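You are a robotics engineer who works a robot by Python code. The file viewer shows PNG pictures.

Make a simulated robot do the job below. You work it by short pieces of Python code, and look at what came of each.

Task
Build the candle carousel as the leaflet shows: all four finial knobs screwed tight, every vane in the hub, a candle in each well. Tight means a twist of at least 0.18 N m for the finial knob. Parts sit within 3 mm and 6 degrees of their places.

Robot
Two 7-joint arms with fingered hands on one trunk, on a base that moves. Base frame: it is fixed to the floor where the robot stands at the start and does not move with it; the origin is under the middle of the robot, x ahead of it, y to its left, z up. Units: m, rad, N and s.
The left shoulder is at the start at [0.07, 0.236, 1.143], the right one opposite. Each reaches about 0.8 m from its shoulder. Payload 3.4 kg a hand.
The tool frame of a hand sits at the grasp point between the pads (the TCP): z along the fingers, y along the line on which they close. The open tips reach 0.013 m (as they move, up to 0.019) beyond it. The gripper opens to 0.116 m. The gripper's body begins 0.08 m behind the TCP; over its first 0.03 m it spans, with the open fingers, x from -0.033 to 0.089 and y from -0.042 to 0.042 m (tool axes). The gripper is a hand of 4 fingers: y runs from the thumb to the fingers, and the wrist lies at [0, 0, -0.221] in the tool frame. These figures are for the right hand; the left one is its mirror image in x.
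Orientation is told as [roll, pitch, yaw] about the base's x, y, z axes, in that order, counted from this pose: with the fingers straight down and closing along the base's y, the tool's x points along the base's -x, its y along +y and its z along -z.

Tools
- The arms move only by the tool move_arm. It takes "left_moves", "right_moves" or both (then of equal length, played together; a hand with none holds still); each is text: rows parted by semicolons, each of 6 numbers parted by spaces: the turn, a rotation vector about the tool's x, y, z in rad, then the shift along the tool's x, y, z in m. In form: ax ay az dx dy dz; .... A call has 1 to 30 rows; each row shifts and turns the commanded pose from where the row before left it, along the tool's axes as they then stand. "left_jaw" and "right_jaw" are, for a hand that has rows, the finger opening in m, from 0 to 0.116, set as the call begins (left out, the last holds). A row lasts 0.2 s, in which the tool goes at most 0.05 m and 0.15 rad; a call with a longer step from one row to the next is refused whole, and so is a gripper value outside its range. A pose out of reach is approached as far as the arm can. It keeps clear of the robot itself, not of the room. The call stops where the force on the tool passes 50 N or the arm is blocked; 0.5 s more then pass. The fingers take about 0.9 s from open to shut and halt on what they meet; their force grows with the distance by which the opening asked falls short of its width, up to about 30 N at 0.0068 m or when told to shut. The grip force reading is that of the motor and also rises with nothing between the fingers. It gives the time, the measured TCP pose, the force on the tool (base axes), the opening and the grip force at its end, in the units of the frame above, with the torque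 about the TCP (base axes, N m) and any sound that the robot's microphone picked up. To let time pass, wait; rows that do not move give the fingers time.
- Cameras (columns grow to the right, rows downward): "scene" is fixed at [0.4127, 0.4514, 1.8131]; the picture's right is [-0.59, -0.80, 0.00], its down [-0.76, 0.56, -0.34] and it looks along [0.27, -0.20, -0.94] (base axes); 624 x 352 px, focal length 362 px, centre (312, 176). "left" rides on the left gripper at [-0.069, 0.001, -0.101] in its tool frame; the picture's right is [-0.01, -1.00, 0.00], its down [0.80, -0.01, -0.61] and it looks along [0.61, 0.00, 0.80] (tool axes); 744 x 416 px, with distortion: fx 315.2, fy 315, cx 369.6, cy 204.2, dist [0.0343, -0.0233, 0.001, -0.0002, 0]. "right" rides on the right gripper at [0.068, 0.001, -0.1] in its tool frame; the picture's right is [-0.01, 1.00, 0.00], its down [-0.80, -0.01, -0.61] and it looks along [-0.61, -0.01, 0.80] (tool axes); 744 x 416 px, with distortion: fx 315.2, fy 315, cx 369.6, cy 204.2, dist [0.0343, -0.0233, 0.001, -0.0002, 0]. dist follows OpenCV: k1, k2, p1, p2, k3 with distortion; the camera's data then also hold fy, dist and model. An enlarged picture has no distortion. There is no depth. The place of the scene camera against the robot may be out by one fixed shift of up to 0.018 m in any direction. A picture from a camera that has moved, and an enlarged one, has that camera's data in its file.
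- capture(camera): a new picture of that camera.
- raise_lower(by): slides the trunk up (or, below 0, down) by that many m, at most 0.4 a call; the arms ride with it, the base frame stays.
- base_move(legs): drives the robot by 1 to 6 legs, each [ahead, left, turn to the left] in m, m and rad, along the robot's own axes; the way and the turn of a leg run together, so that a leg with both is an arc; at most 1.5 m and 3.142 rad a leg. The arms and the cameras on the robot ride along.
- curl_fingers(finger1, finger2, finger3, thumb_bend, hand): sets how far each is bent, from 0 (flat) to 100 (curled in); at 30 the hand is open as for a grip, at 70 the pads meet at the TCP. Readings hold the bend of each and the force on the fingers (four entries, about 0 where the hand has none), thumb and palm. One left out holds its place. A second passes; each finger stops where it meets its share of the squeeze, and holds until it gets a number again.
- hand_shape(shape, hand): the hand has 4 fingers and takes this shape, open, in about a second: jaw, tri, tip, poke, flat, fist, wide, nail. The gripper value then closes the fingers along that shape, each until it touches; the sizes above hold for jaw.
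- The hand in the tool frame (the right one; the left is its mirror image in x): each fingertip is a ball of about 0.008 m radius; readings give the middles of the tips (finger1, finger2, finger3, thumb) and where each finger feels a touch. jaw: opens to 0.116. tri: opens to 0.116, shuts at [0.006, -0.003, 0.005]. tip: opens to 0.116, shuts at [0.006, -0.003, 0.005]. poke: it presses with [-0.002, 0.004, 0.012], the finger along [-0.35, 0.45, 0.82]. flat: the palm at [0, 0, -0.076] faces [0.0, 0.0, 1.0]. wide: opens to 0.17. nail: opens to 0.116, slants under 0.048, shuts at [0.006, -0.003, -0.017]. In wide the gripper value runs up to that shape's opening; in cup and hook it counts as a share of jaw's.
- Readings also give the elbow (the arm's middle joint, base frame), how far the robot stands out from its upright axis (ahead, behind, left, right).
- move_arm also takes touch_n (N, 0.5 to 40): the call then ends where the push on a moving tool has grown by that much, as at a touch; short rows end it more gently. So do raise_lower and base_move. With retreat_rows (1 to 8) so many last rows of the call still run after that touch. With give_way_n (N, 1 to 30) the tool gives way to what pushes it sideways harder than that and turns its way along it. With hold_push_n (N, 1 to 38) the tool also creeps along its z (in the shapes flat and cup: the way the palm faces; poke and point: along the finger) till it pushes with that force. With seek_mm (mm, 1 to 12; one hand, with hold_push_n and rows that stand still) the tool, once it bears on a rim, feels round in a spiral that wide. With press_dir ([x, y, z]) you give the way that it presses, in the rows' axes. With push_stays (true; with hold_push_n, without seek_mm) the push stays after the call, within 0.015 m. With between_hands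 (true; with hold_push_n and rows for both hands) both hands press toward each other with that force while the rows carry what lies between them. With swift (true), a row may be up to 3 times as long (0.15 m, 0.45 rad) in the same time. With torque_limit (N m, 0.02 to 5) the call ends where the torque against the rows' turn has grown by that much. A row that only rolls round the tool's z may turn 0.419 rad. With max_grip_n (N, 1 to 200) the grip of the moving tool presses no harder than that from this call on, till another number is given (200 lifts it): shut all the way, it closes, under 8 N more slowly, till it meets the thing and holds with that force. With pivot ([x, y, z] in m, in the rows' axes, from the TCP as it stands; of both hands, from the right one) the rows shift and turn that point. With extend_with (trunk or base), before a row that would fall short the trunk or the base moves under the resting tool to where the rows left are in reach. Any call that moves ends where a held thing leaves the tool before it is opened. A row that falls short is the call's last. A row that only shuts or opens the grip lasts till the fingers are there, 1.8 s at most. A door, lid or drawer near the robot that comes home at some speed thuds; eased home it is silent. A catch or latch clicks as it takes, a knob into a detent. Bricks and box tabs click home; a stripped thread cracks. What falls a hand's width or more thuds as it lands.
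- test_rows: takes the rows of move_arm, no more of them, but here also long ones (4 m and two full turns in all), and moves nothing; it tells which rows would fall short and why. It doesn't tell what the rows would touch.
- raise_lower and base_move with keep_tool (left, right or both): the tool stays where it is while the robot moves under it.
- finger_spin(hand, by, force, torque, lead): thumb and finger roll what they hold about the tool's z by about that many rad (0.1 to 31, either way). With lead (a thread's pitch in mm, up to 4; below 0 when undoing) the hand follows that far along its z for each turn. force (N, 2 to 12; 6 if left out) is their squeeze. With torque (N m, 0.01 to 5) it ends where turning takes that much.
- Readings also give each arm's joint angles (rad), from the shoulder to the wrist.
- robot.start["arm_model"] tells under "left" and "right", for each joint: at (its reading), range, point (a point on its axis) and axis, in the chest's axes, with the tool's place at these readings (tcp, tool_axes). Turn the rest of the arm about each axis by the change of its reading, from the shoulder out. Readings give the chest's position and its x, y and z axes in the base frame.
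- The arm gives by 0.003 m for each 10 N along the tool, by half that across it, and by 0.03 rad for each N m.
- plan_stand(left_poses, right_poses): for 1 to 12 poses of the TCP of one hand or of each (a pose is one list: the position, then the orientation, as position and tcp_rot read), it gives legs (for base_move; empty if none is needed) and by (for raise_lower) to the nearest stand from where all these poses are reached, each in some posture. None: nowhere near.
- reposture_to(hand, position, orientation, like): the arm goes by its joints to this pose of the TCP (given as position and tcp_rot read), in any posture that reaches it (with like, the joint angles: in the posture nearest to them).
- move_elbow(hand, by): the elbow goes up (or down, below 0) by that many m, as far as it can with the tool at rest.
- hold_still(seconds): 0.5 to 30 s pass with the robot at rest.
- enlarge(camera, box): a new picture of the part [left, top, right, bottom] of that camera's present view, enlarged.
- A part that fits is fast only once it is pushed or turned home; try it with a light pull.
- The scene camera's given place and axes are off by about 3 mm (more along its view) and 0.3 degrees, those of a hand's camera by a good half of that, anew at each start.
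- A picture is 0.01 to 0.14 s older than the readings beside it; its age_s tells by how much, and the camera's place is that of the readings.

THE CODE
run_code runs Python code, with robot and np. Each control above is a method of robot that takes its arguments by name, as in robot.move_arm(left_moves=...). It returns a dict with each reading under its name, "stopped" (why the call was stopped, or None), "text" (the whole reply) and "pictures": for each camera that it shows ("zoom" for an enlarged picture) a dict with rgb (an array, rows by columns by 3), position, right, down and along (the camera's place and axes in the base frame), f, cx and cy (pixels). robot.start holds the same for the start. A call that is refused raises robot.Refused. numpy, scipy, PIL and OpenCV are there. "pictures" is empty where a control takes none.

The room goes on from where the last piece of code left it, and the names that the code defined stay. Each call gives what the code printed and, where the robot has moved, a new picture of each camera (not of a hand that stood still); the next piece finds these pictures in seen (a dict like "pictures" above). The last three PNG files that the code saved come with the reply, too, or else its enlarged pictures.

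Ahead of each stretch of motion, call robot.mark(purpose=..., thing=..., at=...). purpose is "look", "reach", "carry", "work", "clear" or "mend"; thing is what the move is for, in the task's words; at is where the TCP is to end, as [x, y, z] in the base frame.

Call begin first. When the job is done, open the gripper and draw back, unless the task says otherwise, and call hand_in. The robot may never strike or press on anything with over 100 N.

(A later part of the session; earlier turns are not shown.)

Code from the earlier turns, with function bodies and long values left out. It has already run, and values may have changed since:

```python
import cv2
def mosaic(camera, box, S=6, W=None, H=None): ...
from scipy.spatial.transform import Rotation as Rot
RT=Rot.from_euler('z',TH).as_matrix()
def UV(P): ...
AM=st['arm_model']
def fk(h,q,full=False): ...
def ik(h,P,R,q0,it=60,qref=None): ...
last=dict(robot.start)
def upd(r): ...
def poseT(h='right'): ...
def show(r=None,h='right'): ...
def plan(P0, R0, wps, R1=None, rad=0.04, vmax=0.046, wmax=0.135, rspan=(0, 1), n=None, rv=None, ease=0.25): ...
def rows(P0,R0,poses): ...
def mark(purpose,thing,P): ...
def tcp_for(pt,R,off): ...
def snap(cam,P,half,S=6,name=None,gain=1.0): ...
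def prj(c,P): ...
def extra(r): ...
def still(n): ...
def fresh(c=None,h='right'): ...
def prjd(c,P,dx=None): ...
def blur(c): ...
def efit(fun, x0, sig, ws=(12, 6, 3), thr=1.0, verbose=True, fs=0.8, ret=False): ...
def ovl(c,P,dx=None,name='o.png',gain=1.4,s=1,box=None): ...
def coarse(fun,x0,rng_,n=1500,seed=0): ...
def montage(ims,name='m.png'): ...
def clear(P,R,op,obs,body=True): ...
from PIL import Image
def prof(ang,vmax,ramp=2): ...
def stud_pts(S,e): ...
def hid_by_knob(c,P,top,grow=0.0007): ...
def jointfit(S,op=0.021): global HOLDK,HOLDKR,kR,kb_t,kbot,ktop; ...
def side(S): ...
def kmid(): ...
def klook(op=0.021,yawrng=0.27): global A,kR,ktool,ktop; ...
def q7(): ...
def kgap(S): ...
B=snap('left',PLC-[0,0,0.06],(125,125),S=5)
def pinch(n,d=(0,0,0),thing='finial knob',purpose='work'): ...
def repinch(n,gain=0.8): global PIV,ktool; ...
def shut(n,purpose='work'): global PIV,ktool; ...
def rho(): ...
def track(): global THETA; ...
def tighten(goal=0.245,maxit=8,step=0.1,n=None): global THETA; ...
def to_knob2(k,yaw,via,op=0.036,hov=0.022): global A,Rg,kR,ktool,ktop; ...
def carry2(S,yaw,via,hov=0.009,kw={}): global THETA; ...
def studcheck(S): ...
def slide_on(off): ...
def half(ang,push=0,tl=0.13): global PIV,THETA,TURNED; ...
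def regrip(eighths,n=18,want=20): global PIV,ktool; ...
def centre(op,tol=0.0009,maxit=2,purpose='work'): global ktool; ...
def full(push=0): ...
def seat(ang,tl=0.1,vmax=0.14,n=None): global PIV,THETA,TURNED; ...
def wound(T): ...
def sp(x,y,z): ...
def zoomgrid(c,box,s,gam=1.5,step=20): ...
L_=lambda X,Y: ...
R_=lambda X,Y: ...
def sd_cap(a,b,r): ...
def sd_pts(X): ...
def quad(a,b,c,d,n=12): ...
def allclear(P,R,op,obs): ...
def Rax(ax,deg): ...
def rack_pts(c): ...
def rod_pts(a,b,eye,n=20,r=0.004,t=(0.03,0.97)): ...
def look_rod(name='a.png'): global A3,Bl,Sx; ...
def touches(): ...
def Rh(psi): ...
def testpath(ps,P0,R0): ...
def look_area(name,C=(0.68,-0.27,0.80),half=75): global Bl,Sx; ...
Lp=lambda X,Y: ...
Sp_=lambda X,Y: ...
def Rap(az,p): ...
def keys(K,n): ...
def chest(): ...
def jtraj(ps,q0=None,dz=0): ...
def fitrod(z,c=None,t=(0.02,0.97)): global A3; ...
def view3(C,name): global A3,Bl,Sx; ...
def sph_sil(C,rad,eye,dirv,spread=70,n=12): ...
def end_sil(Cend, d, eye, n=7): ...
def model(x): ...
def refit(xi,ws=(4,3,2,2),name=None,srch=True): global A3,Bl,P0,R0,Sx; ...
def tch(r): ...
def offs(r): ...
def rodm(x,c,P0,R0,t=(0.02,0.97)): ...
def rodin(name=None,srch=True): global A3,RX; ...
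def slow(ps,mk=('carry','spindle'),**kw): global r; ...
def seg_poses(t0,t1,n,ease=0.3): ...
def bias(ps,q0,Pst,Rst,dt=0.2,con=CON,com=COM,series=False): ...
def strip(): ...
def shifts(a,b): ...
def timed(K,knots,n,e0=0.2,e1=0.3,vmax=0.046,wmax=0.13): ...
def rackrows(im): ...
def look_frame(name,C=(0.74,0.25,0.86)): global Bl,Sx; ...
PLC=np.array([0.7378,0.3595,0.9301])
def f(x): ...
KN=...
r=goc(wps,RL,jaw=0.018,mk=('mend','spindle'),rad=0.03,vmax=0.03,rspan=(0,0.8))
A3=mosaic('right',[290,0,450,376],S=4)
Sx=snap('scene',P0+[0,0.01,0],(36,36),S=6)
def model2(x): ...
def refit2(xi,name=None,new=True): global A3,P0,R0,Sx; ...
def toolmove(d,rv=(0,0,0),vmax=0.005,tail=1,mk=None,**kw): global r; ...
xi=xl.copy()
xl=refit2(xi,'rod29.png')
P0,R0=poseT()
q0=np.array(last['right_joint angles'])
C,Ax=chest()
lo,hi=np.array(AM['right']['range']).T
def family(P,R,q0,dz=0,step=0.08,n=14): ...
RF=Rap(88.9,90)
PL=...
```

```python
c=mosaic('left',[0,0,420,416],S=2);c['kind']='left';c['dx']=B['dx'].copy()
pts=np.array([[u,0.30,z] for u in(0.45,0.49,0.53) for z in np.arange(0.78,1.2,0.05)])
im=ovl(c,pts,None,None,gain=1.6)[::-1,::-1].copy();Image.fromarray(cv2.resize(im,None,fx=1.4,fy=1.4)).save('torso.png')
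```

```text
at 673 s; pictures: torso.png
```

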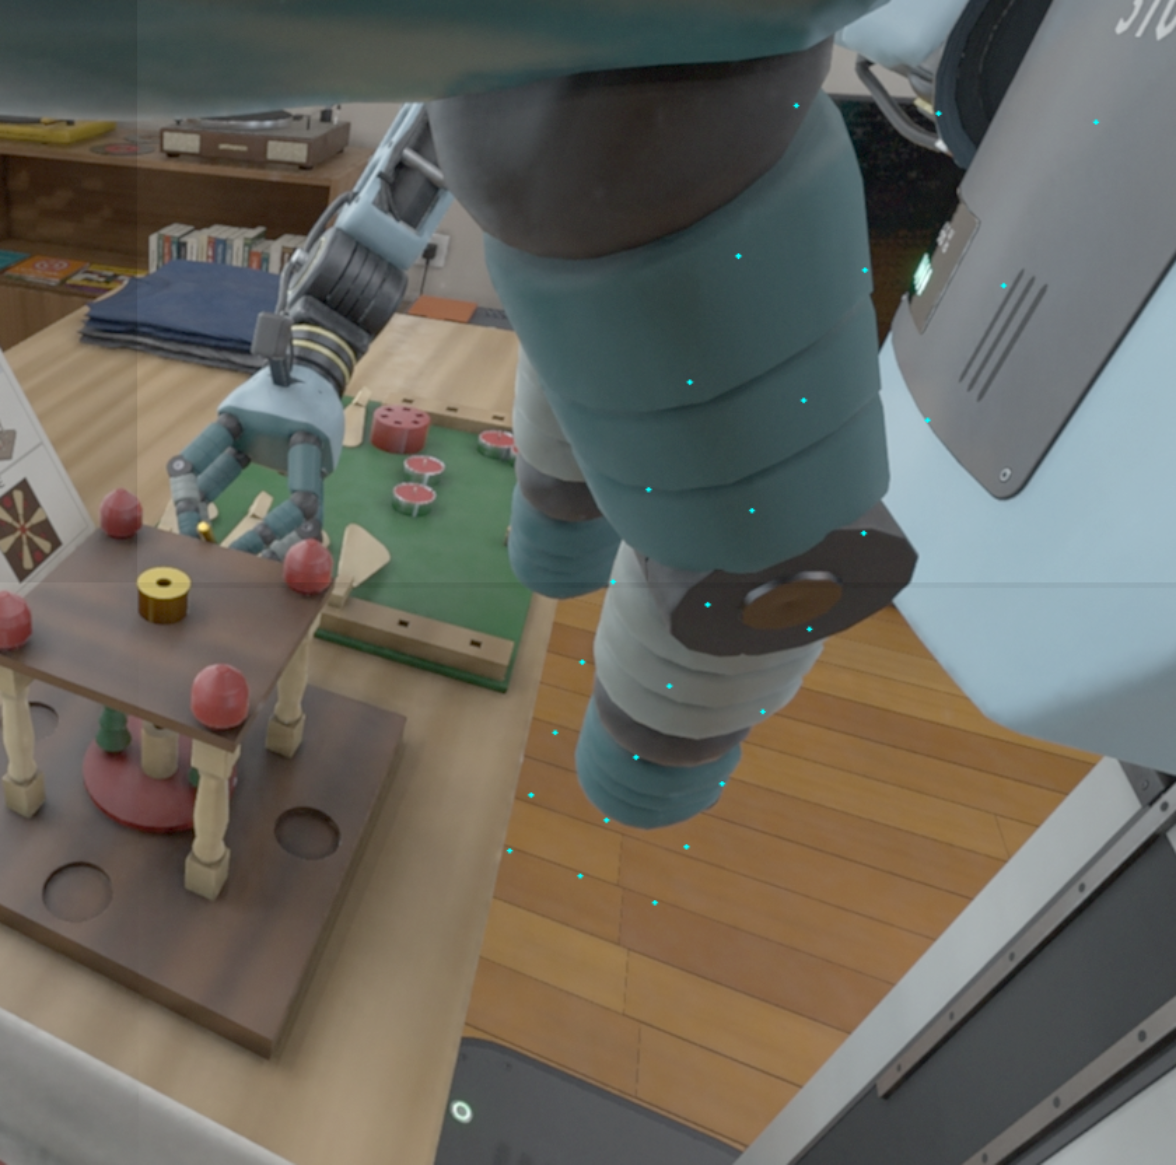

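```python
mark('mend','spindle',poseT()[0])
r=upd(robot.raise_lower(by=-0.15,keep_tool='right'));show();show(h='left');extra(r)
xi=xl.copy();TS=(0.55,0.98)
xl=refit2(xi,'rod30.png')
```

```text
right uvz [0.7443 0.2549 0.9046] rpy [  0.2  57.8 -92.7] w 0.0168 gf 0.0 F [-0.3 -0.4  0.2] M [-0.01, 0.0, 0.02] ff [0.0, 0.0, 0.0, 0.0, 0.1, 0.0] q [-0.59  2.56  0.33  2.13  0.66  0.6   2.58] zc 1.0431 t 675.6 stop None
left uvz [0.6185 0.6209 0.9952] rpy [  0.2  16.7 116.5] w 0.116 gf 0.0 F [-0.  -0.2 -0.5] M [0.0, -0.01, 0.0] ff [0.0, 0.0, 0.1, 0.0, 0.0, 0.0] q [ 1.46  1.88 -0.82  2.32 -0.93  1.74  1.08] zc 1.0431 t 675.6 stop None
efit n 167 inl 127 med 0.41
{'xb': 48.46, 'ya': 1.16, 'yb': 0.73, 'za': 7.39, 'zb': 9.94, 'yt': 17.11, 'zt': 6.67, 'y0': 1.18, 'xo': -0.46} [-0.3376  1.0327 -1.839 ] sd zb 0.4262694103815792
rod beyond ball centres: pair1 2.88 pair2 2.37 px [1419.   189.1]
at 676 s; pictures: scene, left, rod30.png
```

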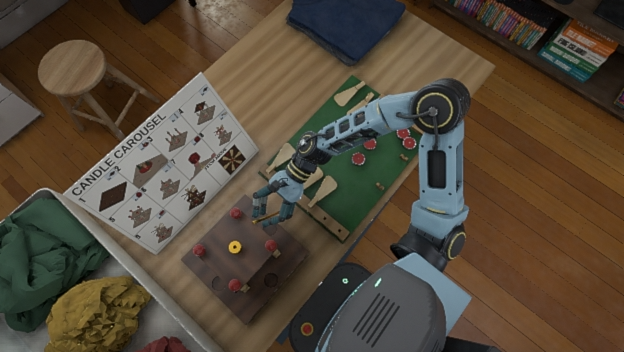

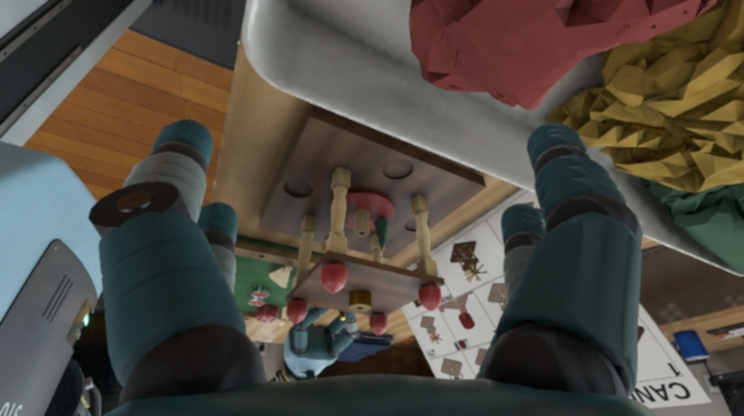

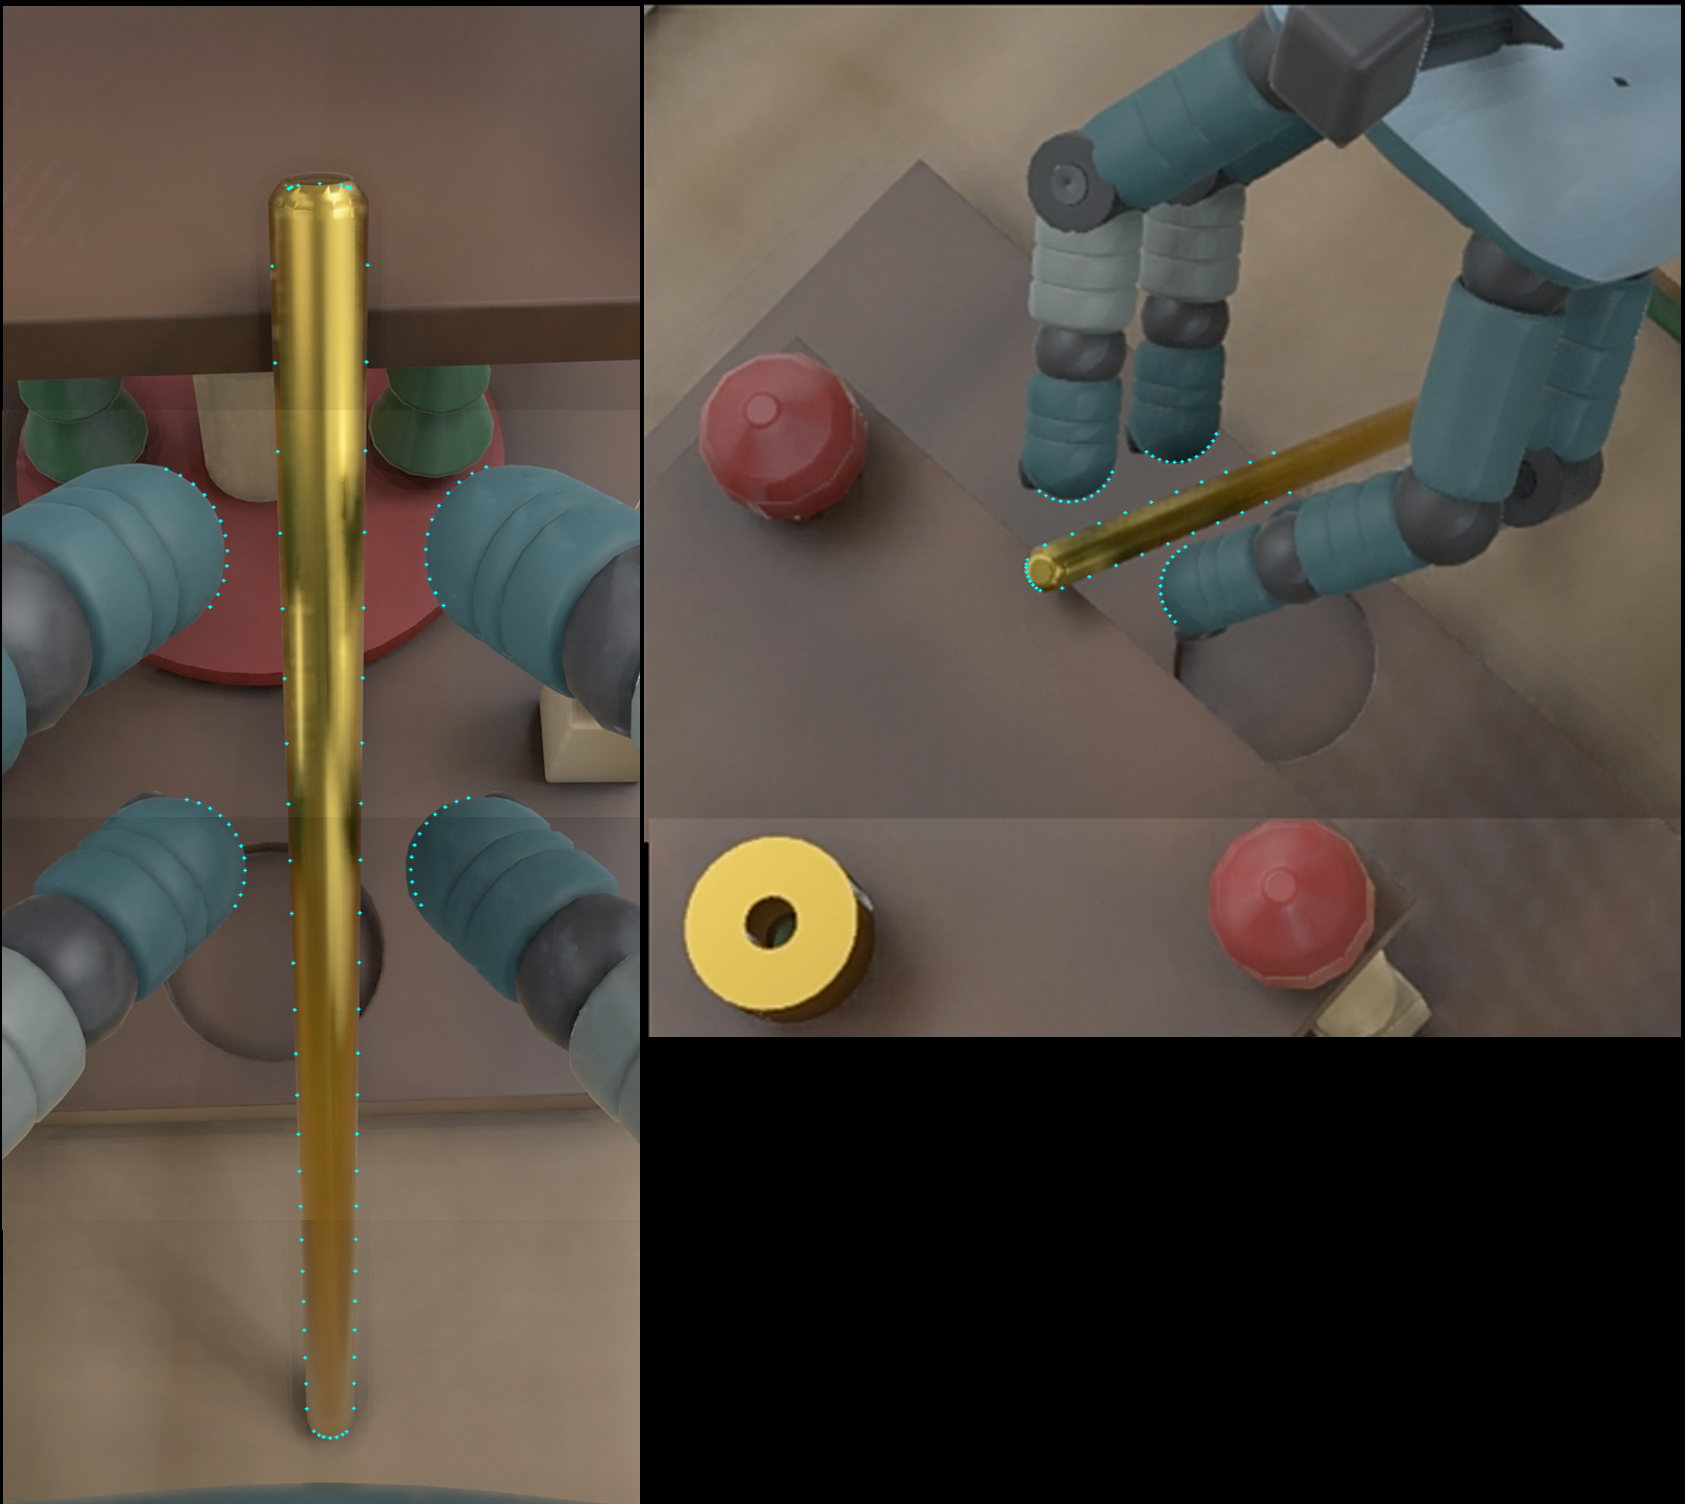

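```python
P0,R0=poseT();q0=np.array(last['right_joint angles']);C,Ax=chest()
Fm=family(P0,R0,q0,step=0.04,n=14)
for row in Fm[::2]:
    J=jtraj(PL,row[:7]);m=np.minimum(J[:,:7]-lo,hi-J[:,:7])
    print(row[:7].round(2),'elbow',row[7:10].round(3),'hover',J[19,:7].round(2),'final',J[-1].round(2),'margin',m.min().round(2),m.min(0).argmin()+1)
print(UV(np.array(last['right_elbow'])))
```

```text
[-0.61  2.57  0.33  2.11  0.66  0.6   2.59] elbow [ 0.556 -0.079  1.221] hover [-0.66  2.47  0.77  2.07  1.12  0.67  2.48] final [-1.02  2.48  0.75  2.07  1.14  0.69  2.09  0.  ] margin 0.0 2
[-0.63  2.51  0.38  2.11  0.55  0.57  2.67] elbow [ 0.556 -0.092  1.21 ] hover [-0.72  2.43  0.84  2.07  1.04  0.62  2.52] final [-1.08  2.43  0.83  2.07  1.06  0.63  2.14  0.  ] margin 0.05 2
[-0.66  2.46  0.42  2.11  0.44  0.55  2.76] elbow [ 0.555 -0.103  1.2  ] hover [-0.79  2.39  0.91  2.07  0.95  0.57  2.58] final [-1.15  2.39  0.91  2.07  0.97  0.58  2.2   0.  ] margin 0.0 1
[-0.69  2.41  0.47  2.11  0.33  0.53  2.85] elbow [ 0.555 -0.112  1.19 ] hover [-0.85  2.36  0.98  2.07  0.87  0.53  2.64] final [-1.15  2.39  0.91  2.07  0.97  0.58  2.2   0.  ] margin 0.0 1
[-0.72  2.36  0.51  2.11  0.22  0.51  2.94] elbow [ 0.554 -0.121  1.18 ] hover [-0.91  2.33  1.05  2.07  0.78  0.5   2.7 ] final [-1.15  2.39  0.91  2.07  0.97  0.58  2.2   0.  ] margin 0.0 1
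[-0.75  2.33  0.55  2.11  0.14  0.51  3.  ] elbow [ 0.554 -0.126  1.172] hover [-0.93  2.32  1.08  2.07  0.75  0.49  2.73] final [-1.15  2.39  0.91  2.07  0.97  0.58  2.2   0.  ] margin 0.0 1
[-0.75  2.33  0.55  2.11  0.14  0.51  3.  ] elbow [ 0.554 -0.126  1.173] hover [-0.93  2.32  1.08  2.07  0.75  0.49  2.73] final [-1.15  2.39  0.91  2.07  0.97  0.58  2.2   0.  ] margin 0.0 1
[ 0.5565 -0.0779  1.2224]
at 676 s; pictures: none, as the robot has not moved
```

```python
mark('mend','spindle',poseT()[0])
r=upd(robot.move_elbow(hand='right',by=-0.016));show()
xi=xl.copy();xi[0]=0.0494;xi[4]-=0.0004
def refit2(xi,name=None,new=True,srch=True):
    global A3,Sx,P0,R0
    if new:
        A3=mosaic('right',[290,0,450,376],S=4);A3['kind']='right';fresh(A3);P0,R0=poseT();Sx=snap('scene',P0+[0,0.01,0],(36,36),S=6)
    P0,R0=poseT()
    # the top end's outline is found as the first strong edge from above
    if srch: xi=coarse(model2,xi,[0,.002,.002,0.003]+[0]*5+[.003,.003,0],n=2000)
    uv=prj(A3,(P0+R0@[xi[0],xi[2],xi[4]+0.0025]))[0];gI=blur(A3).mean(2)[int(uv[1])-30:int(uv[1])+25,int(uv[0])-12:int(uv[0])+12].mean(1);d=np.abs(np.gradient(gI));j=np.argmax((d>1.0)&(d>=np.roll(d,-1)))
    xi[0]+=(uv[1]-(int(uv[1])-30+j))/13000
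    x,sd=efit(model2,xi,[.002,.002,.002,.003,.003,.001,.0003,.0005,.0003,.002,.002,.002],ws=(3,2,2),ret=True)
    print(dict(zip('xb ya yb za zb yt zt y0 xo'.split(),(x[:9]*1000).round(2).tolist())),x[9:]*1000);zz=lambda s:(x[4]+(x[3]-x[4])*(x[0]-s)/0.19-x[6])*1000
    print('rod beyond ball centres: pair1 %.2f pair2 %.2f'%(zz(.019),zz(-.019)),'px',prj(A3,np.array([P0+R0@[x[0]-.19,x[1],x[3]],P0+R0@[x[0],x[2],x[4]]]))[:,1].round(1))
    if name:
        o=model2(x);montage([ovl(A3,o[0][2],None,None),ovl(Sx,o[1][2],o[1][1],None,s=2.4)],name)
    return x
xl=refit2(xi,'rod31.png')
```

```text
right uvz [0.7441 0.2549 0.9043] rpy [  0.1  57.9 -92.6] w 0.0168 gf 0.1 F [ 0.2 -0.1  0.2] M [-0.01, 0.03, -0.01] ff [0.0, 0.0, 0.1, 0.0, 0.1, 0.1] q [-0.61  2.51  0.37  2.13  0.56  0.57  2.66] zc 1.0418 t 676.4 stop None
Traceback (most recent call last):
  File "code253", line 20, in <module>
    xl=refit2(xi,'rod31.png')
  File "code253", line 12, in refit2
    uv=prj(A3,(P0+R0@[xi[0],xi[2],xi[4]+0.0025]))[0];gI=blur(A3).mean(2)[int(uv[1])-30:int(uv[1])+25,int(uv[0])-12:int(uv[0])+12].mean(1);d=np.abs(np.gradient(gI));j=np.argmax((d>1.0)&(d>=np.roll(d,-1)))
                                                                             ~~^^^
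IndexError: invalid index to scalar variable.
at 676 s; pictures: scene, 3089_zoom.png, 3092_zoom.png, 3093_zoom.png
```

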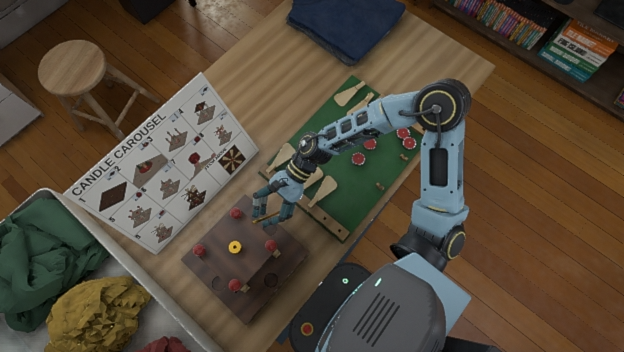

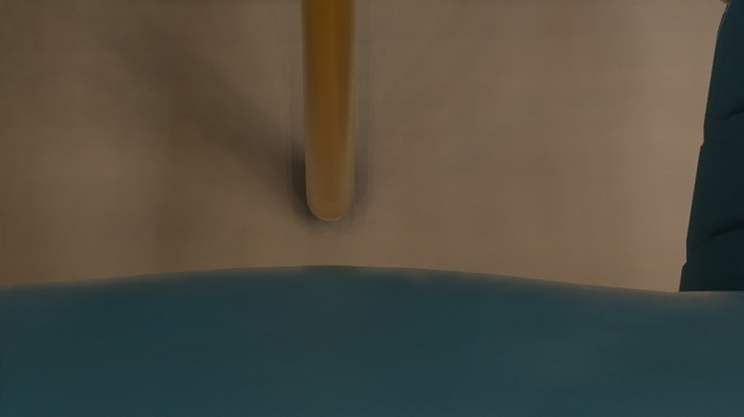

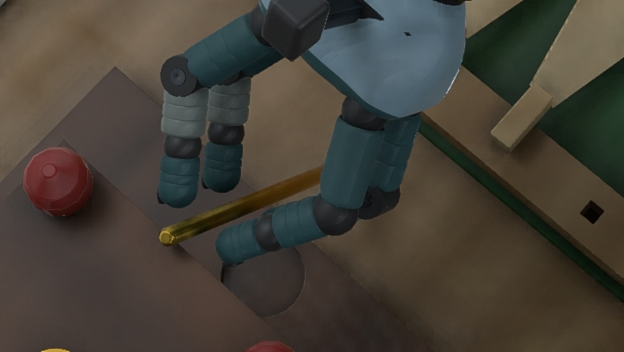

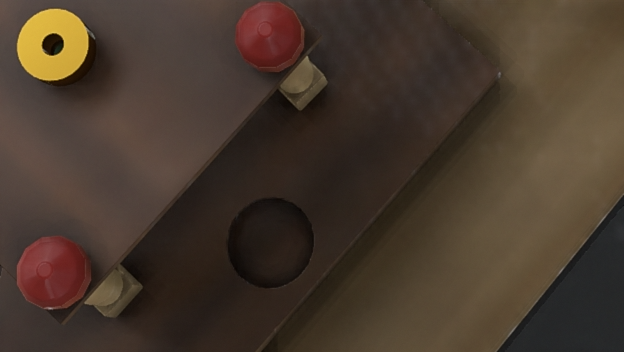

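```python
def refit2(xi,name=None,new=True,srch=True):
    global A3,Sx,P0,R0
    if new:
        A3=mosaic('right',[290,0,450,376],S=4);A3['kind']='right';fresh(A3);P0,R0=poseT();Sx=snap('scene',P0+[0,0.01,0],(36,36),S=6)
    P0,R0=poseT()
    if srch: xi=coarse(model2,xi,[0,.002,.002,0.003]+[0]*5+[.003,.003,0],n=2000)
    uv=prjd(A3,(P0+R0@[xi[0],xi[2],xi[4]+0.0025]))[0];gI=blur(A3).mean(2)[int(uv[1])-30:int(uv[1])+25,int(uv[0])-12:int(uv[0])+12].mean(1);d=np.abs(np.gradient(gI));j=np.argmax((d>0.8)&(d>=np.roll(d,-1)))
    print('top outline row',int(uv[1])-30+j);xi=xi.copy();xi[0]+=(uv[1]-(int(uv[1])-30+j))/13000
    x,sd=efit(model2,xi,[.0002,.002,.002,.003,.003,.001,.0003,.0005,.0003,.002,.002,.002],ws=(3,2,2),ret=True)
    print(dict(zip('xb ya yb za zb yt zt y0 xo'.split(),(x[:9]*1000).round(2).tolist())),x[9:]*1000);zz=lambda s:(x[4]+(x[3]-x[4])*(x[0]-s)/0.19-x[6])*1000
    print('rod beyond ball centres: pair1 %.2f pair2 %.2f'%(zz(.019),zz(-.019)),'px',prj(A3,np.array([P0+R0@[x[0]-.19,x[1],x[3]],P0+R0@[x[0],x[2],x[4]]]))[:,1].round(1))
    if name:
        o=model2(x);montage([ovl(A3,o[0][2],None,None),ovl(Sx,o[1][2],o[1][1],None,s=2.4)],name)
    return x
xl=refit2(xi,'rod31.png',new=False)
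```

```text
top outline row 154
efit n 160 inl 108 med 0.59
{'xb': 50.7, 'ya': 1.12, 'yb': 0.82, 'za': 6.55, 'zb': 9.34, 'yt': 17.11, 'zt': 6.7, 'y0': 1.19, 'xo': -0.49} [-0.2341  1.1992 -1.5475]
rod beyond ball centres: pair1 2.17 pair2 1.61 px [1417.2  159.4]
at 676 s; pictures: rod31.png
```

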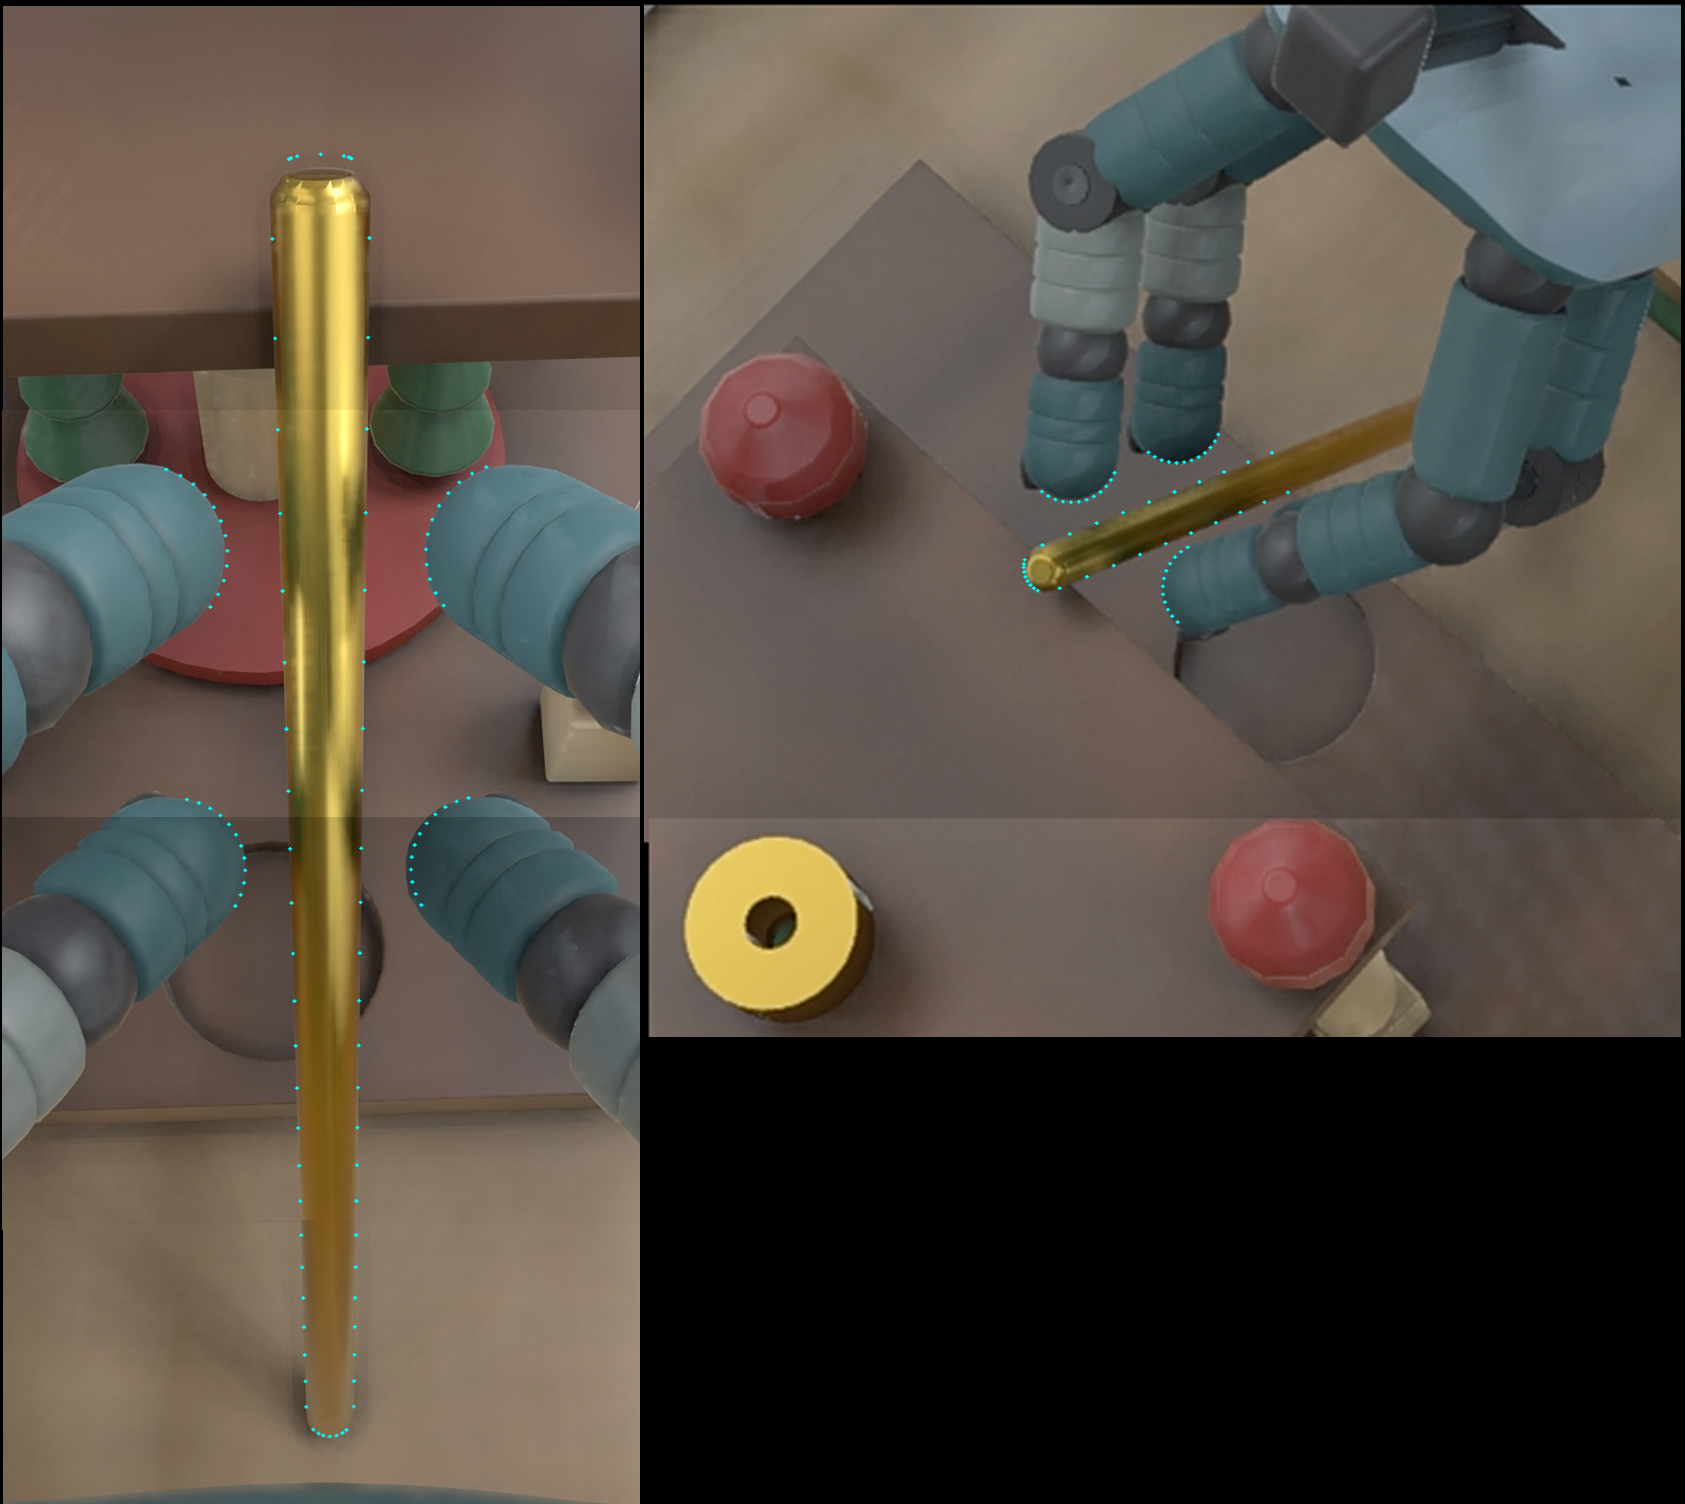

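```python
toolmove((0.0005,-0.0003,0.0021),vmax=0.0015,mk=('mend','spindle'),tail=2)
A3=mosaic('right',[290,0,450,376],S=4);A3['kind']='right';fresh(A3);P0,R0=poseT();Sx=snap('scene',P0+[0,0.01,0],(36,36),S=6)
def toprow(c,x0=310,x1=332,y0=140,y1=240):
    gI=blur(c).mean(2)[y0:y1,x0:x1].mean(1);d=np.gradient(gI);return y0+int(np.argmax(d>6))+1   # bright chamfer begins; the outline is 10 rows above
def refit3(xi,name=None):
    xi=coarse(model2,xi,[0,.001,.001,0.002]+[0]*5+[.002,.002,0],n=1500)
    for i in range(2):
        uv=prjd(A3,(P0+R0@[xi[0],xi[2],xi[4]+0.0025]))[0];xi[0]+=(uv[1]-(toprow(A3)-9))/13000
        x,sd=efit(model2,xi,[.0001,.002,.002,.003,.003,.001,.0003,.0005,.0003,.002,.002,.002],ws=(3,2,2),ret=True);xi=x.copy()
    print(toprow(A3),dict(zip('xb ya yb za zb yt zt y0 xo'.split(),(x[:9]*1000).round(2).tolist())),x[9:]*1000);zz=lambda s:(x[4]+(x[3]-x[4])*(x[0]-s)/0.19-x[6])*1000
    print('rod beyond ball centres: pair1 %.2f pair2 %.2f'%(zz(.019),zz(-.019)),'px',prj(A3,np.array([P0+R0@[x[0]-.19,x[1],x[3]],P0+R0@[x[0],x[2],x[4]]]))[:,1].round(1))
    if name:
        o=model2(x);montage([ovl(A3,o[0][2],None,None),ovl(Sx,o[1][2],o[1][1],None,s=2.4)],name)
    return x
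xi=xl.copy();xi[0]=0.049;xi[3]=0.0049;xi[4]=0.0076;xl=refit3(xi,'rod32.png')
```

```text
right uvz [0.7446 0.2566 0.9044] rpy [  0.1  57.9 -92.6] w 0.0168 gf 0.1 F [0.2 0.3 0.4] M [0.0, -0.01, -0.03] ff [0.1, 0.1, 0.0, 0.1, 0.0, 0.0] q [-0.62  2.51  0.37  2.13  0.56  0.56  2.66] zc 1.0418 t 677.7 stop None
  >> right_mean force: [-0.29, -0.09, 0.34]
efit n 168 inl 124 med 0.53
efit n 170 inl 127 med 0.5
192 {'xb': 48.68, 'ya': 1.62, 'yb': 1.23, 'za': 5.78, 'zb': 8.22, 'yt': 17.11, 'zt': 6.77, 'y0': 1.17, 'xo': -0.53} [ 0.1628  0.8316 -1.6317]
rod beyond ball centres: pair1 1.08 pair2 0.59 px [1427.8  190.6]
at 678 s; pictures: scene, rod32.png
```

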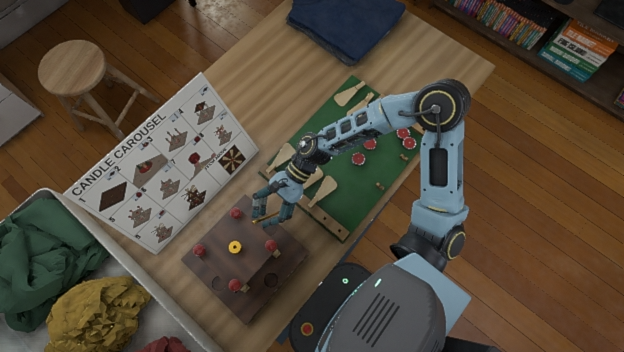

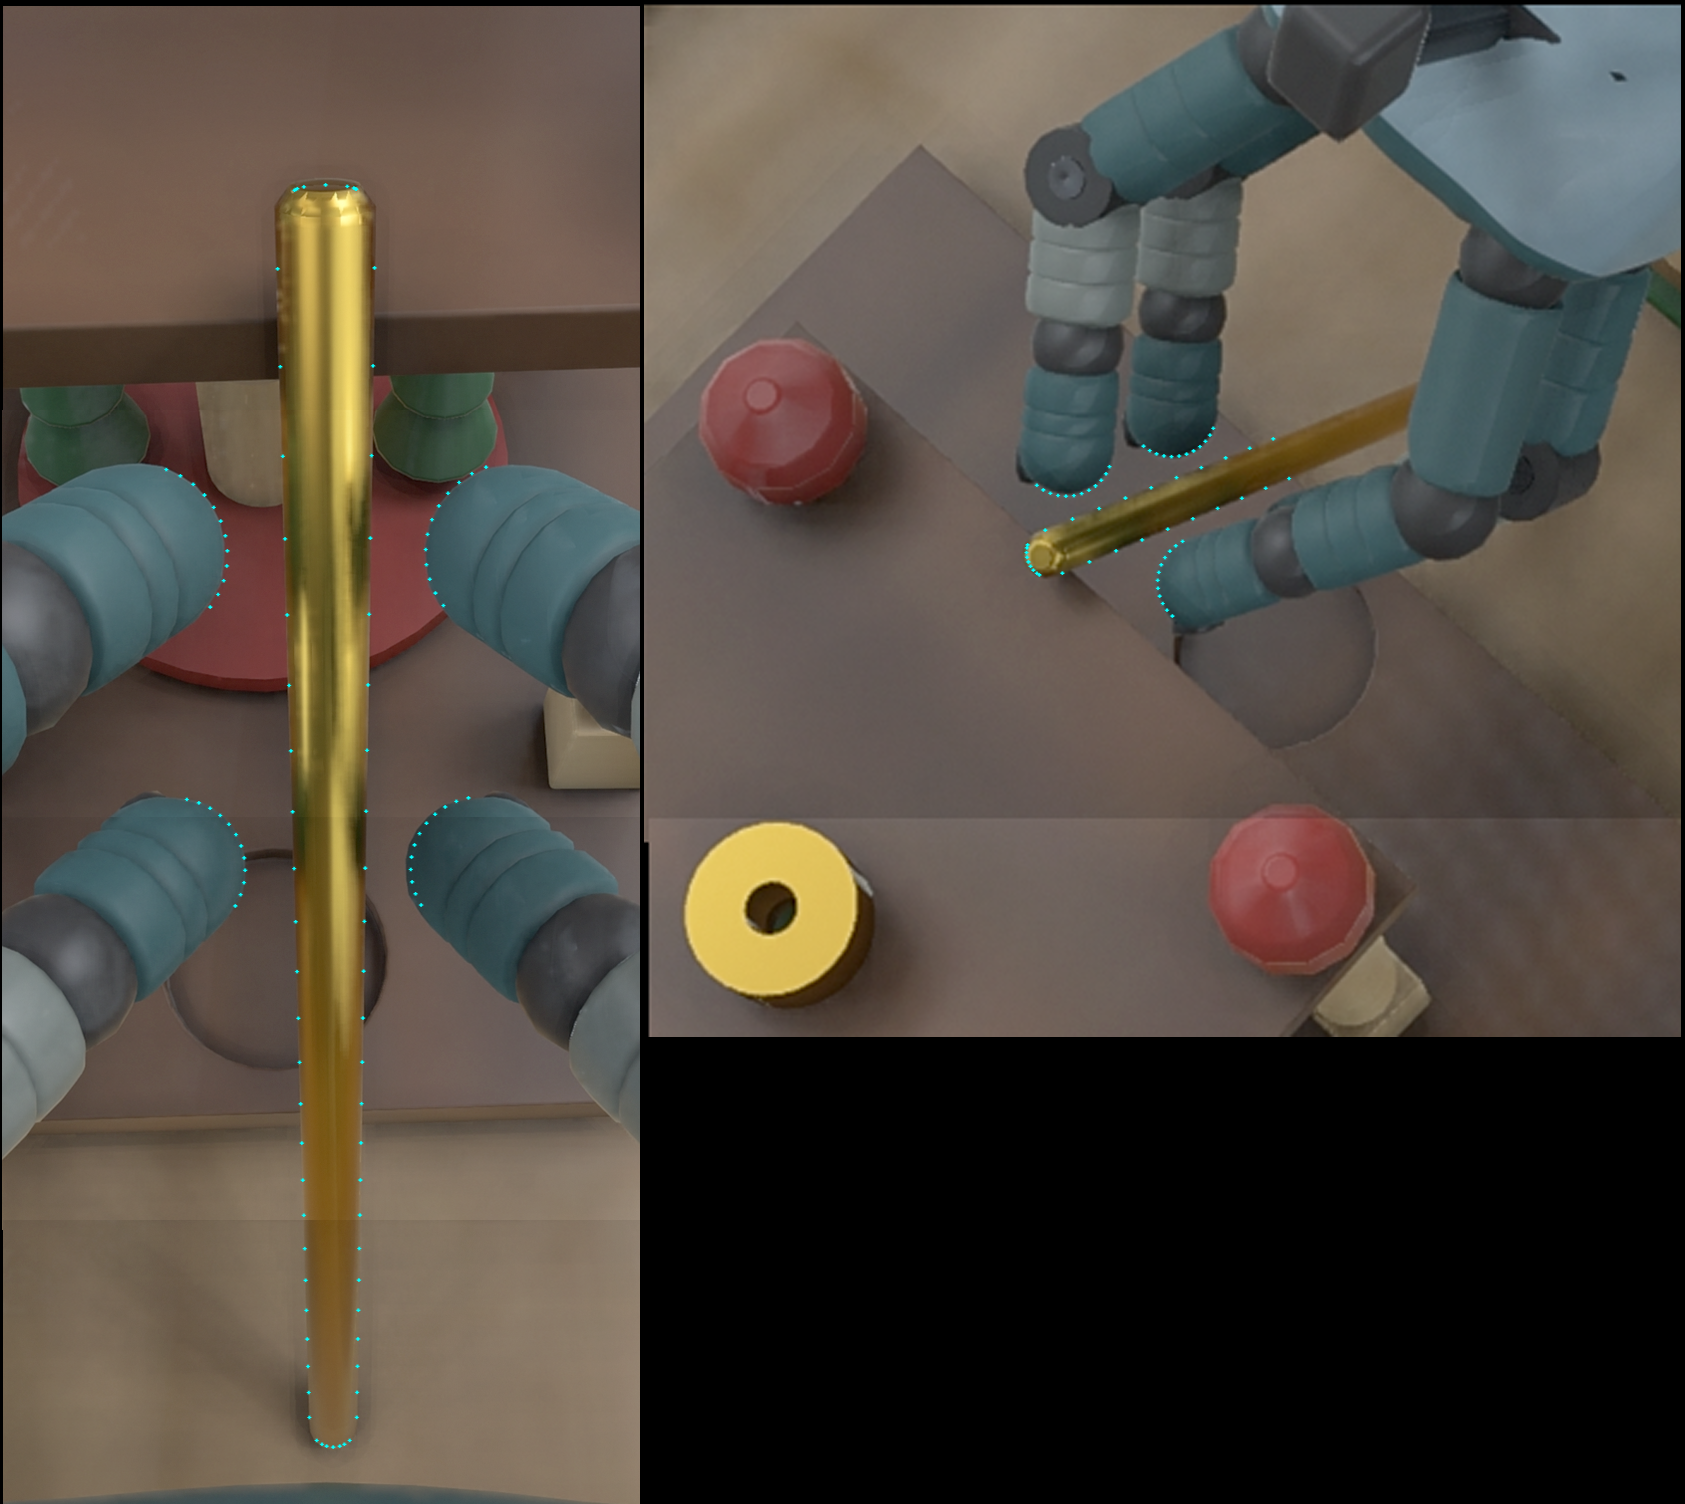

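```python
mark('mend','spindle',poseT()[0])
r=upd(robot.move_arm(right_moves=still(3),right_jaw=0.0,max_grip_n=7));show();extra(r);print(last['right_fingertips']);offs(r)
RX=np.array([0.0488,0.0016,0.0012,0.005,0.0075]);j0=rodin('rod33.png')
P0,R0=poseT();q0=np.array(last['right_joint angles']);a0=np.degrees(np.arctan2(R0[1,0],R0[0,0]));p0=np.degrees(np.arcsin(R0[2,0]))
TIP=np.array([RX[0]-0.19,RX[1]-0.0011,0.004]);HV=tcp_for(np.r_[PLC[:2],0.948+0.012],RF,TIP)
K4=np.array([[*P0,a0,p0],[*(P0+[0,-0.005,0.03]),a0,p0+4],[0.743,0.247,1.02,88,78],[0.741,0.268,1.10,88.6,88],[0.739,0.315,1.108,88.9,90],[*HV,88.9,90]])
PS=timed(K4,[0,0.5,1.6,2.6,3.2,3.8],26,e0=0.2,e1=0.25)
S,Q=bias(PS,q0,P0,R0,series=True)
for i in range(1,26,2):
    P,R=PS[i];X=P+np.linspace(-0.142,0.049,50)[:,None]*R[:,0]+R[:,2]*0.004
    print((P+R@TIP).round(3),'rod clear',round(min(KN[k](X).min() for k in KN if k!='rod')-0.004,4),'hand',clear(P,R,0.004,{k:KN[k] for k in KN if k!='rod'}),S[i].round(3),Q[i+1].round(2))
print(testpath(PS,P0,R0)[:100])
```

```text
right uvz [0.7447 0.2564 0.9044] rpy [  0.1  57.9 -92.6] w 0.0028 gf 7.2 F [ 0.2 -0.   0.3] M [0.01, 0.0, 0.0] ff [5.5, 6.4, 5.8, 0.0, 5.8, 0.1] q [-0.62  2.51  0.37  2.13  0.56  0.56  2.66] zc 1.0418 t 679.0 stop None
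  >> right_mean force: [0.07, -0.34, 0.06]
  >> right_touch: [[0.0193, 0.0065, 0.006], [-0.0192, 0.0053, 0.0058], [-0.0185, -0.0035, 0.0064], [0.019, -0.0023, 0.0062]]
[[0.0194, 0.0114, 0.0044], [-0.0191, 0.0113, 0.0051], [-0.019, -0.0087, 0.0038], [0.0184, -0.0082, 0.0045]]
contact below centre mm: pair1 1.65 pair2 1.65 | touch z [0.006  0.0058 0.0064 0.0062] | y mid 0.0016 0.0013
Traceback (most recent call last):
  File "code225", line 12, in rodin
    x=efit(f,x,[.001,.003,.003,.002,.0007],ws=(6,4,3),verbose=False);RX=x
  File "code31", line 37, in efit
    o=least_squares(res,x,x_scale=np.minimum(sig,1e-2),max_nfev=25);x=o.x
  File "code31", line 36, in res
    e=raw(x);return np.r_[np.sign(e)*f_*np.sqrt(np.log1p((e/f_)**2))/1.5,(x-x0)/sig]
  File "code31", line 33, in raw
    def raw(x): return np.concatenate([((prjd(c,P,dx)-E)*nn).sum(1)[ok] for (c,dx,P,T),(E,nn,ok) in zip(fun(x),D)])
                                         ~~~~~~~~~~~~^~
ValueError: operands could not be broadcast together with shapes (105,2) (104,2)
at 679 s; pictures: scene, right, 3109_zoom.png, 3110_zoom.png, 3111_zoom.png
```

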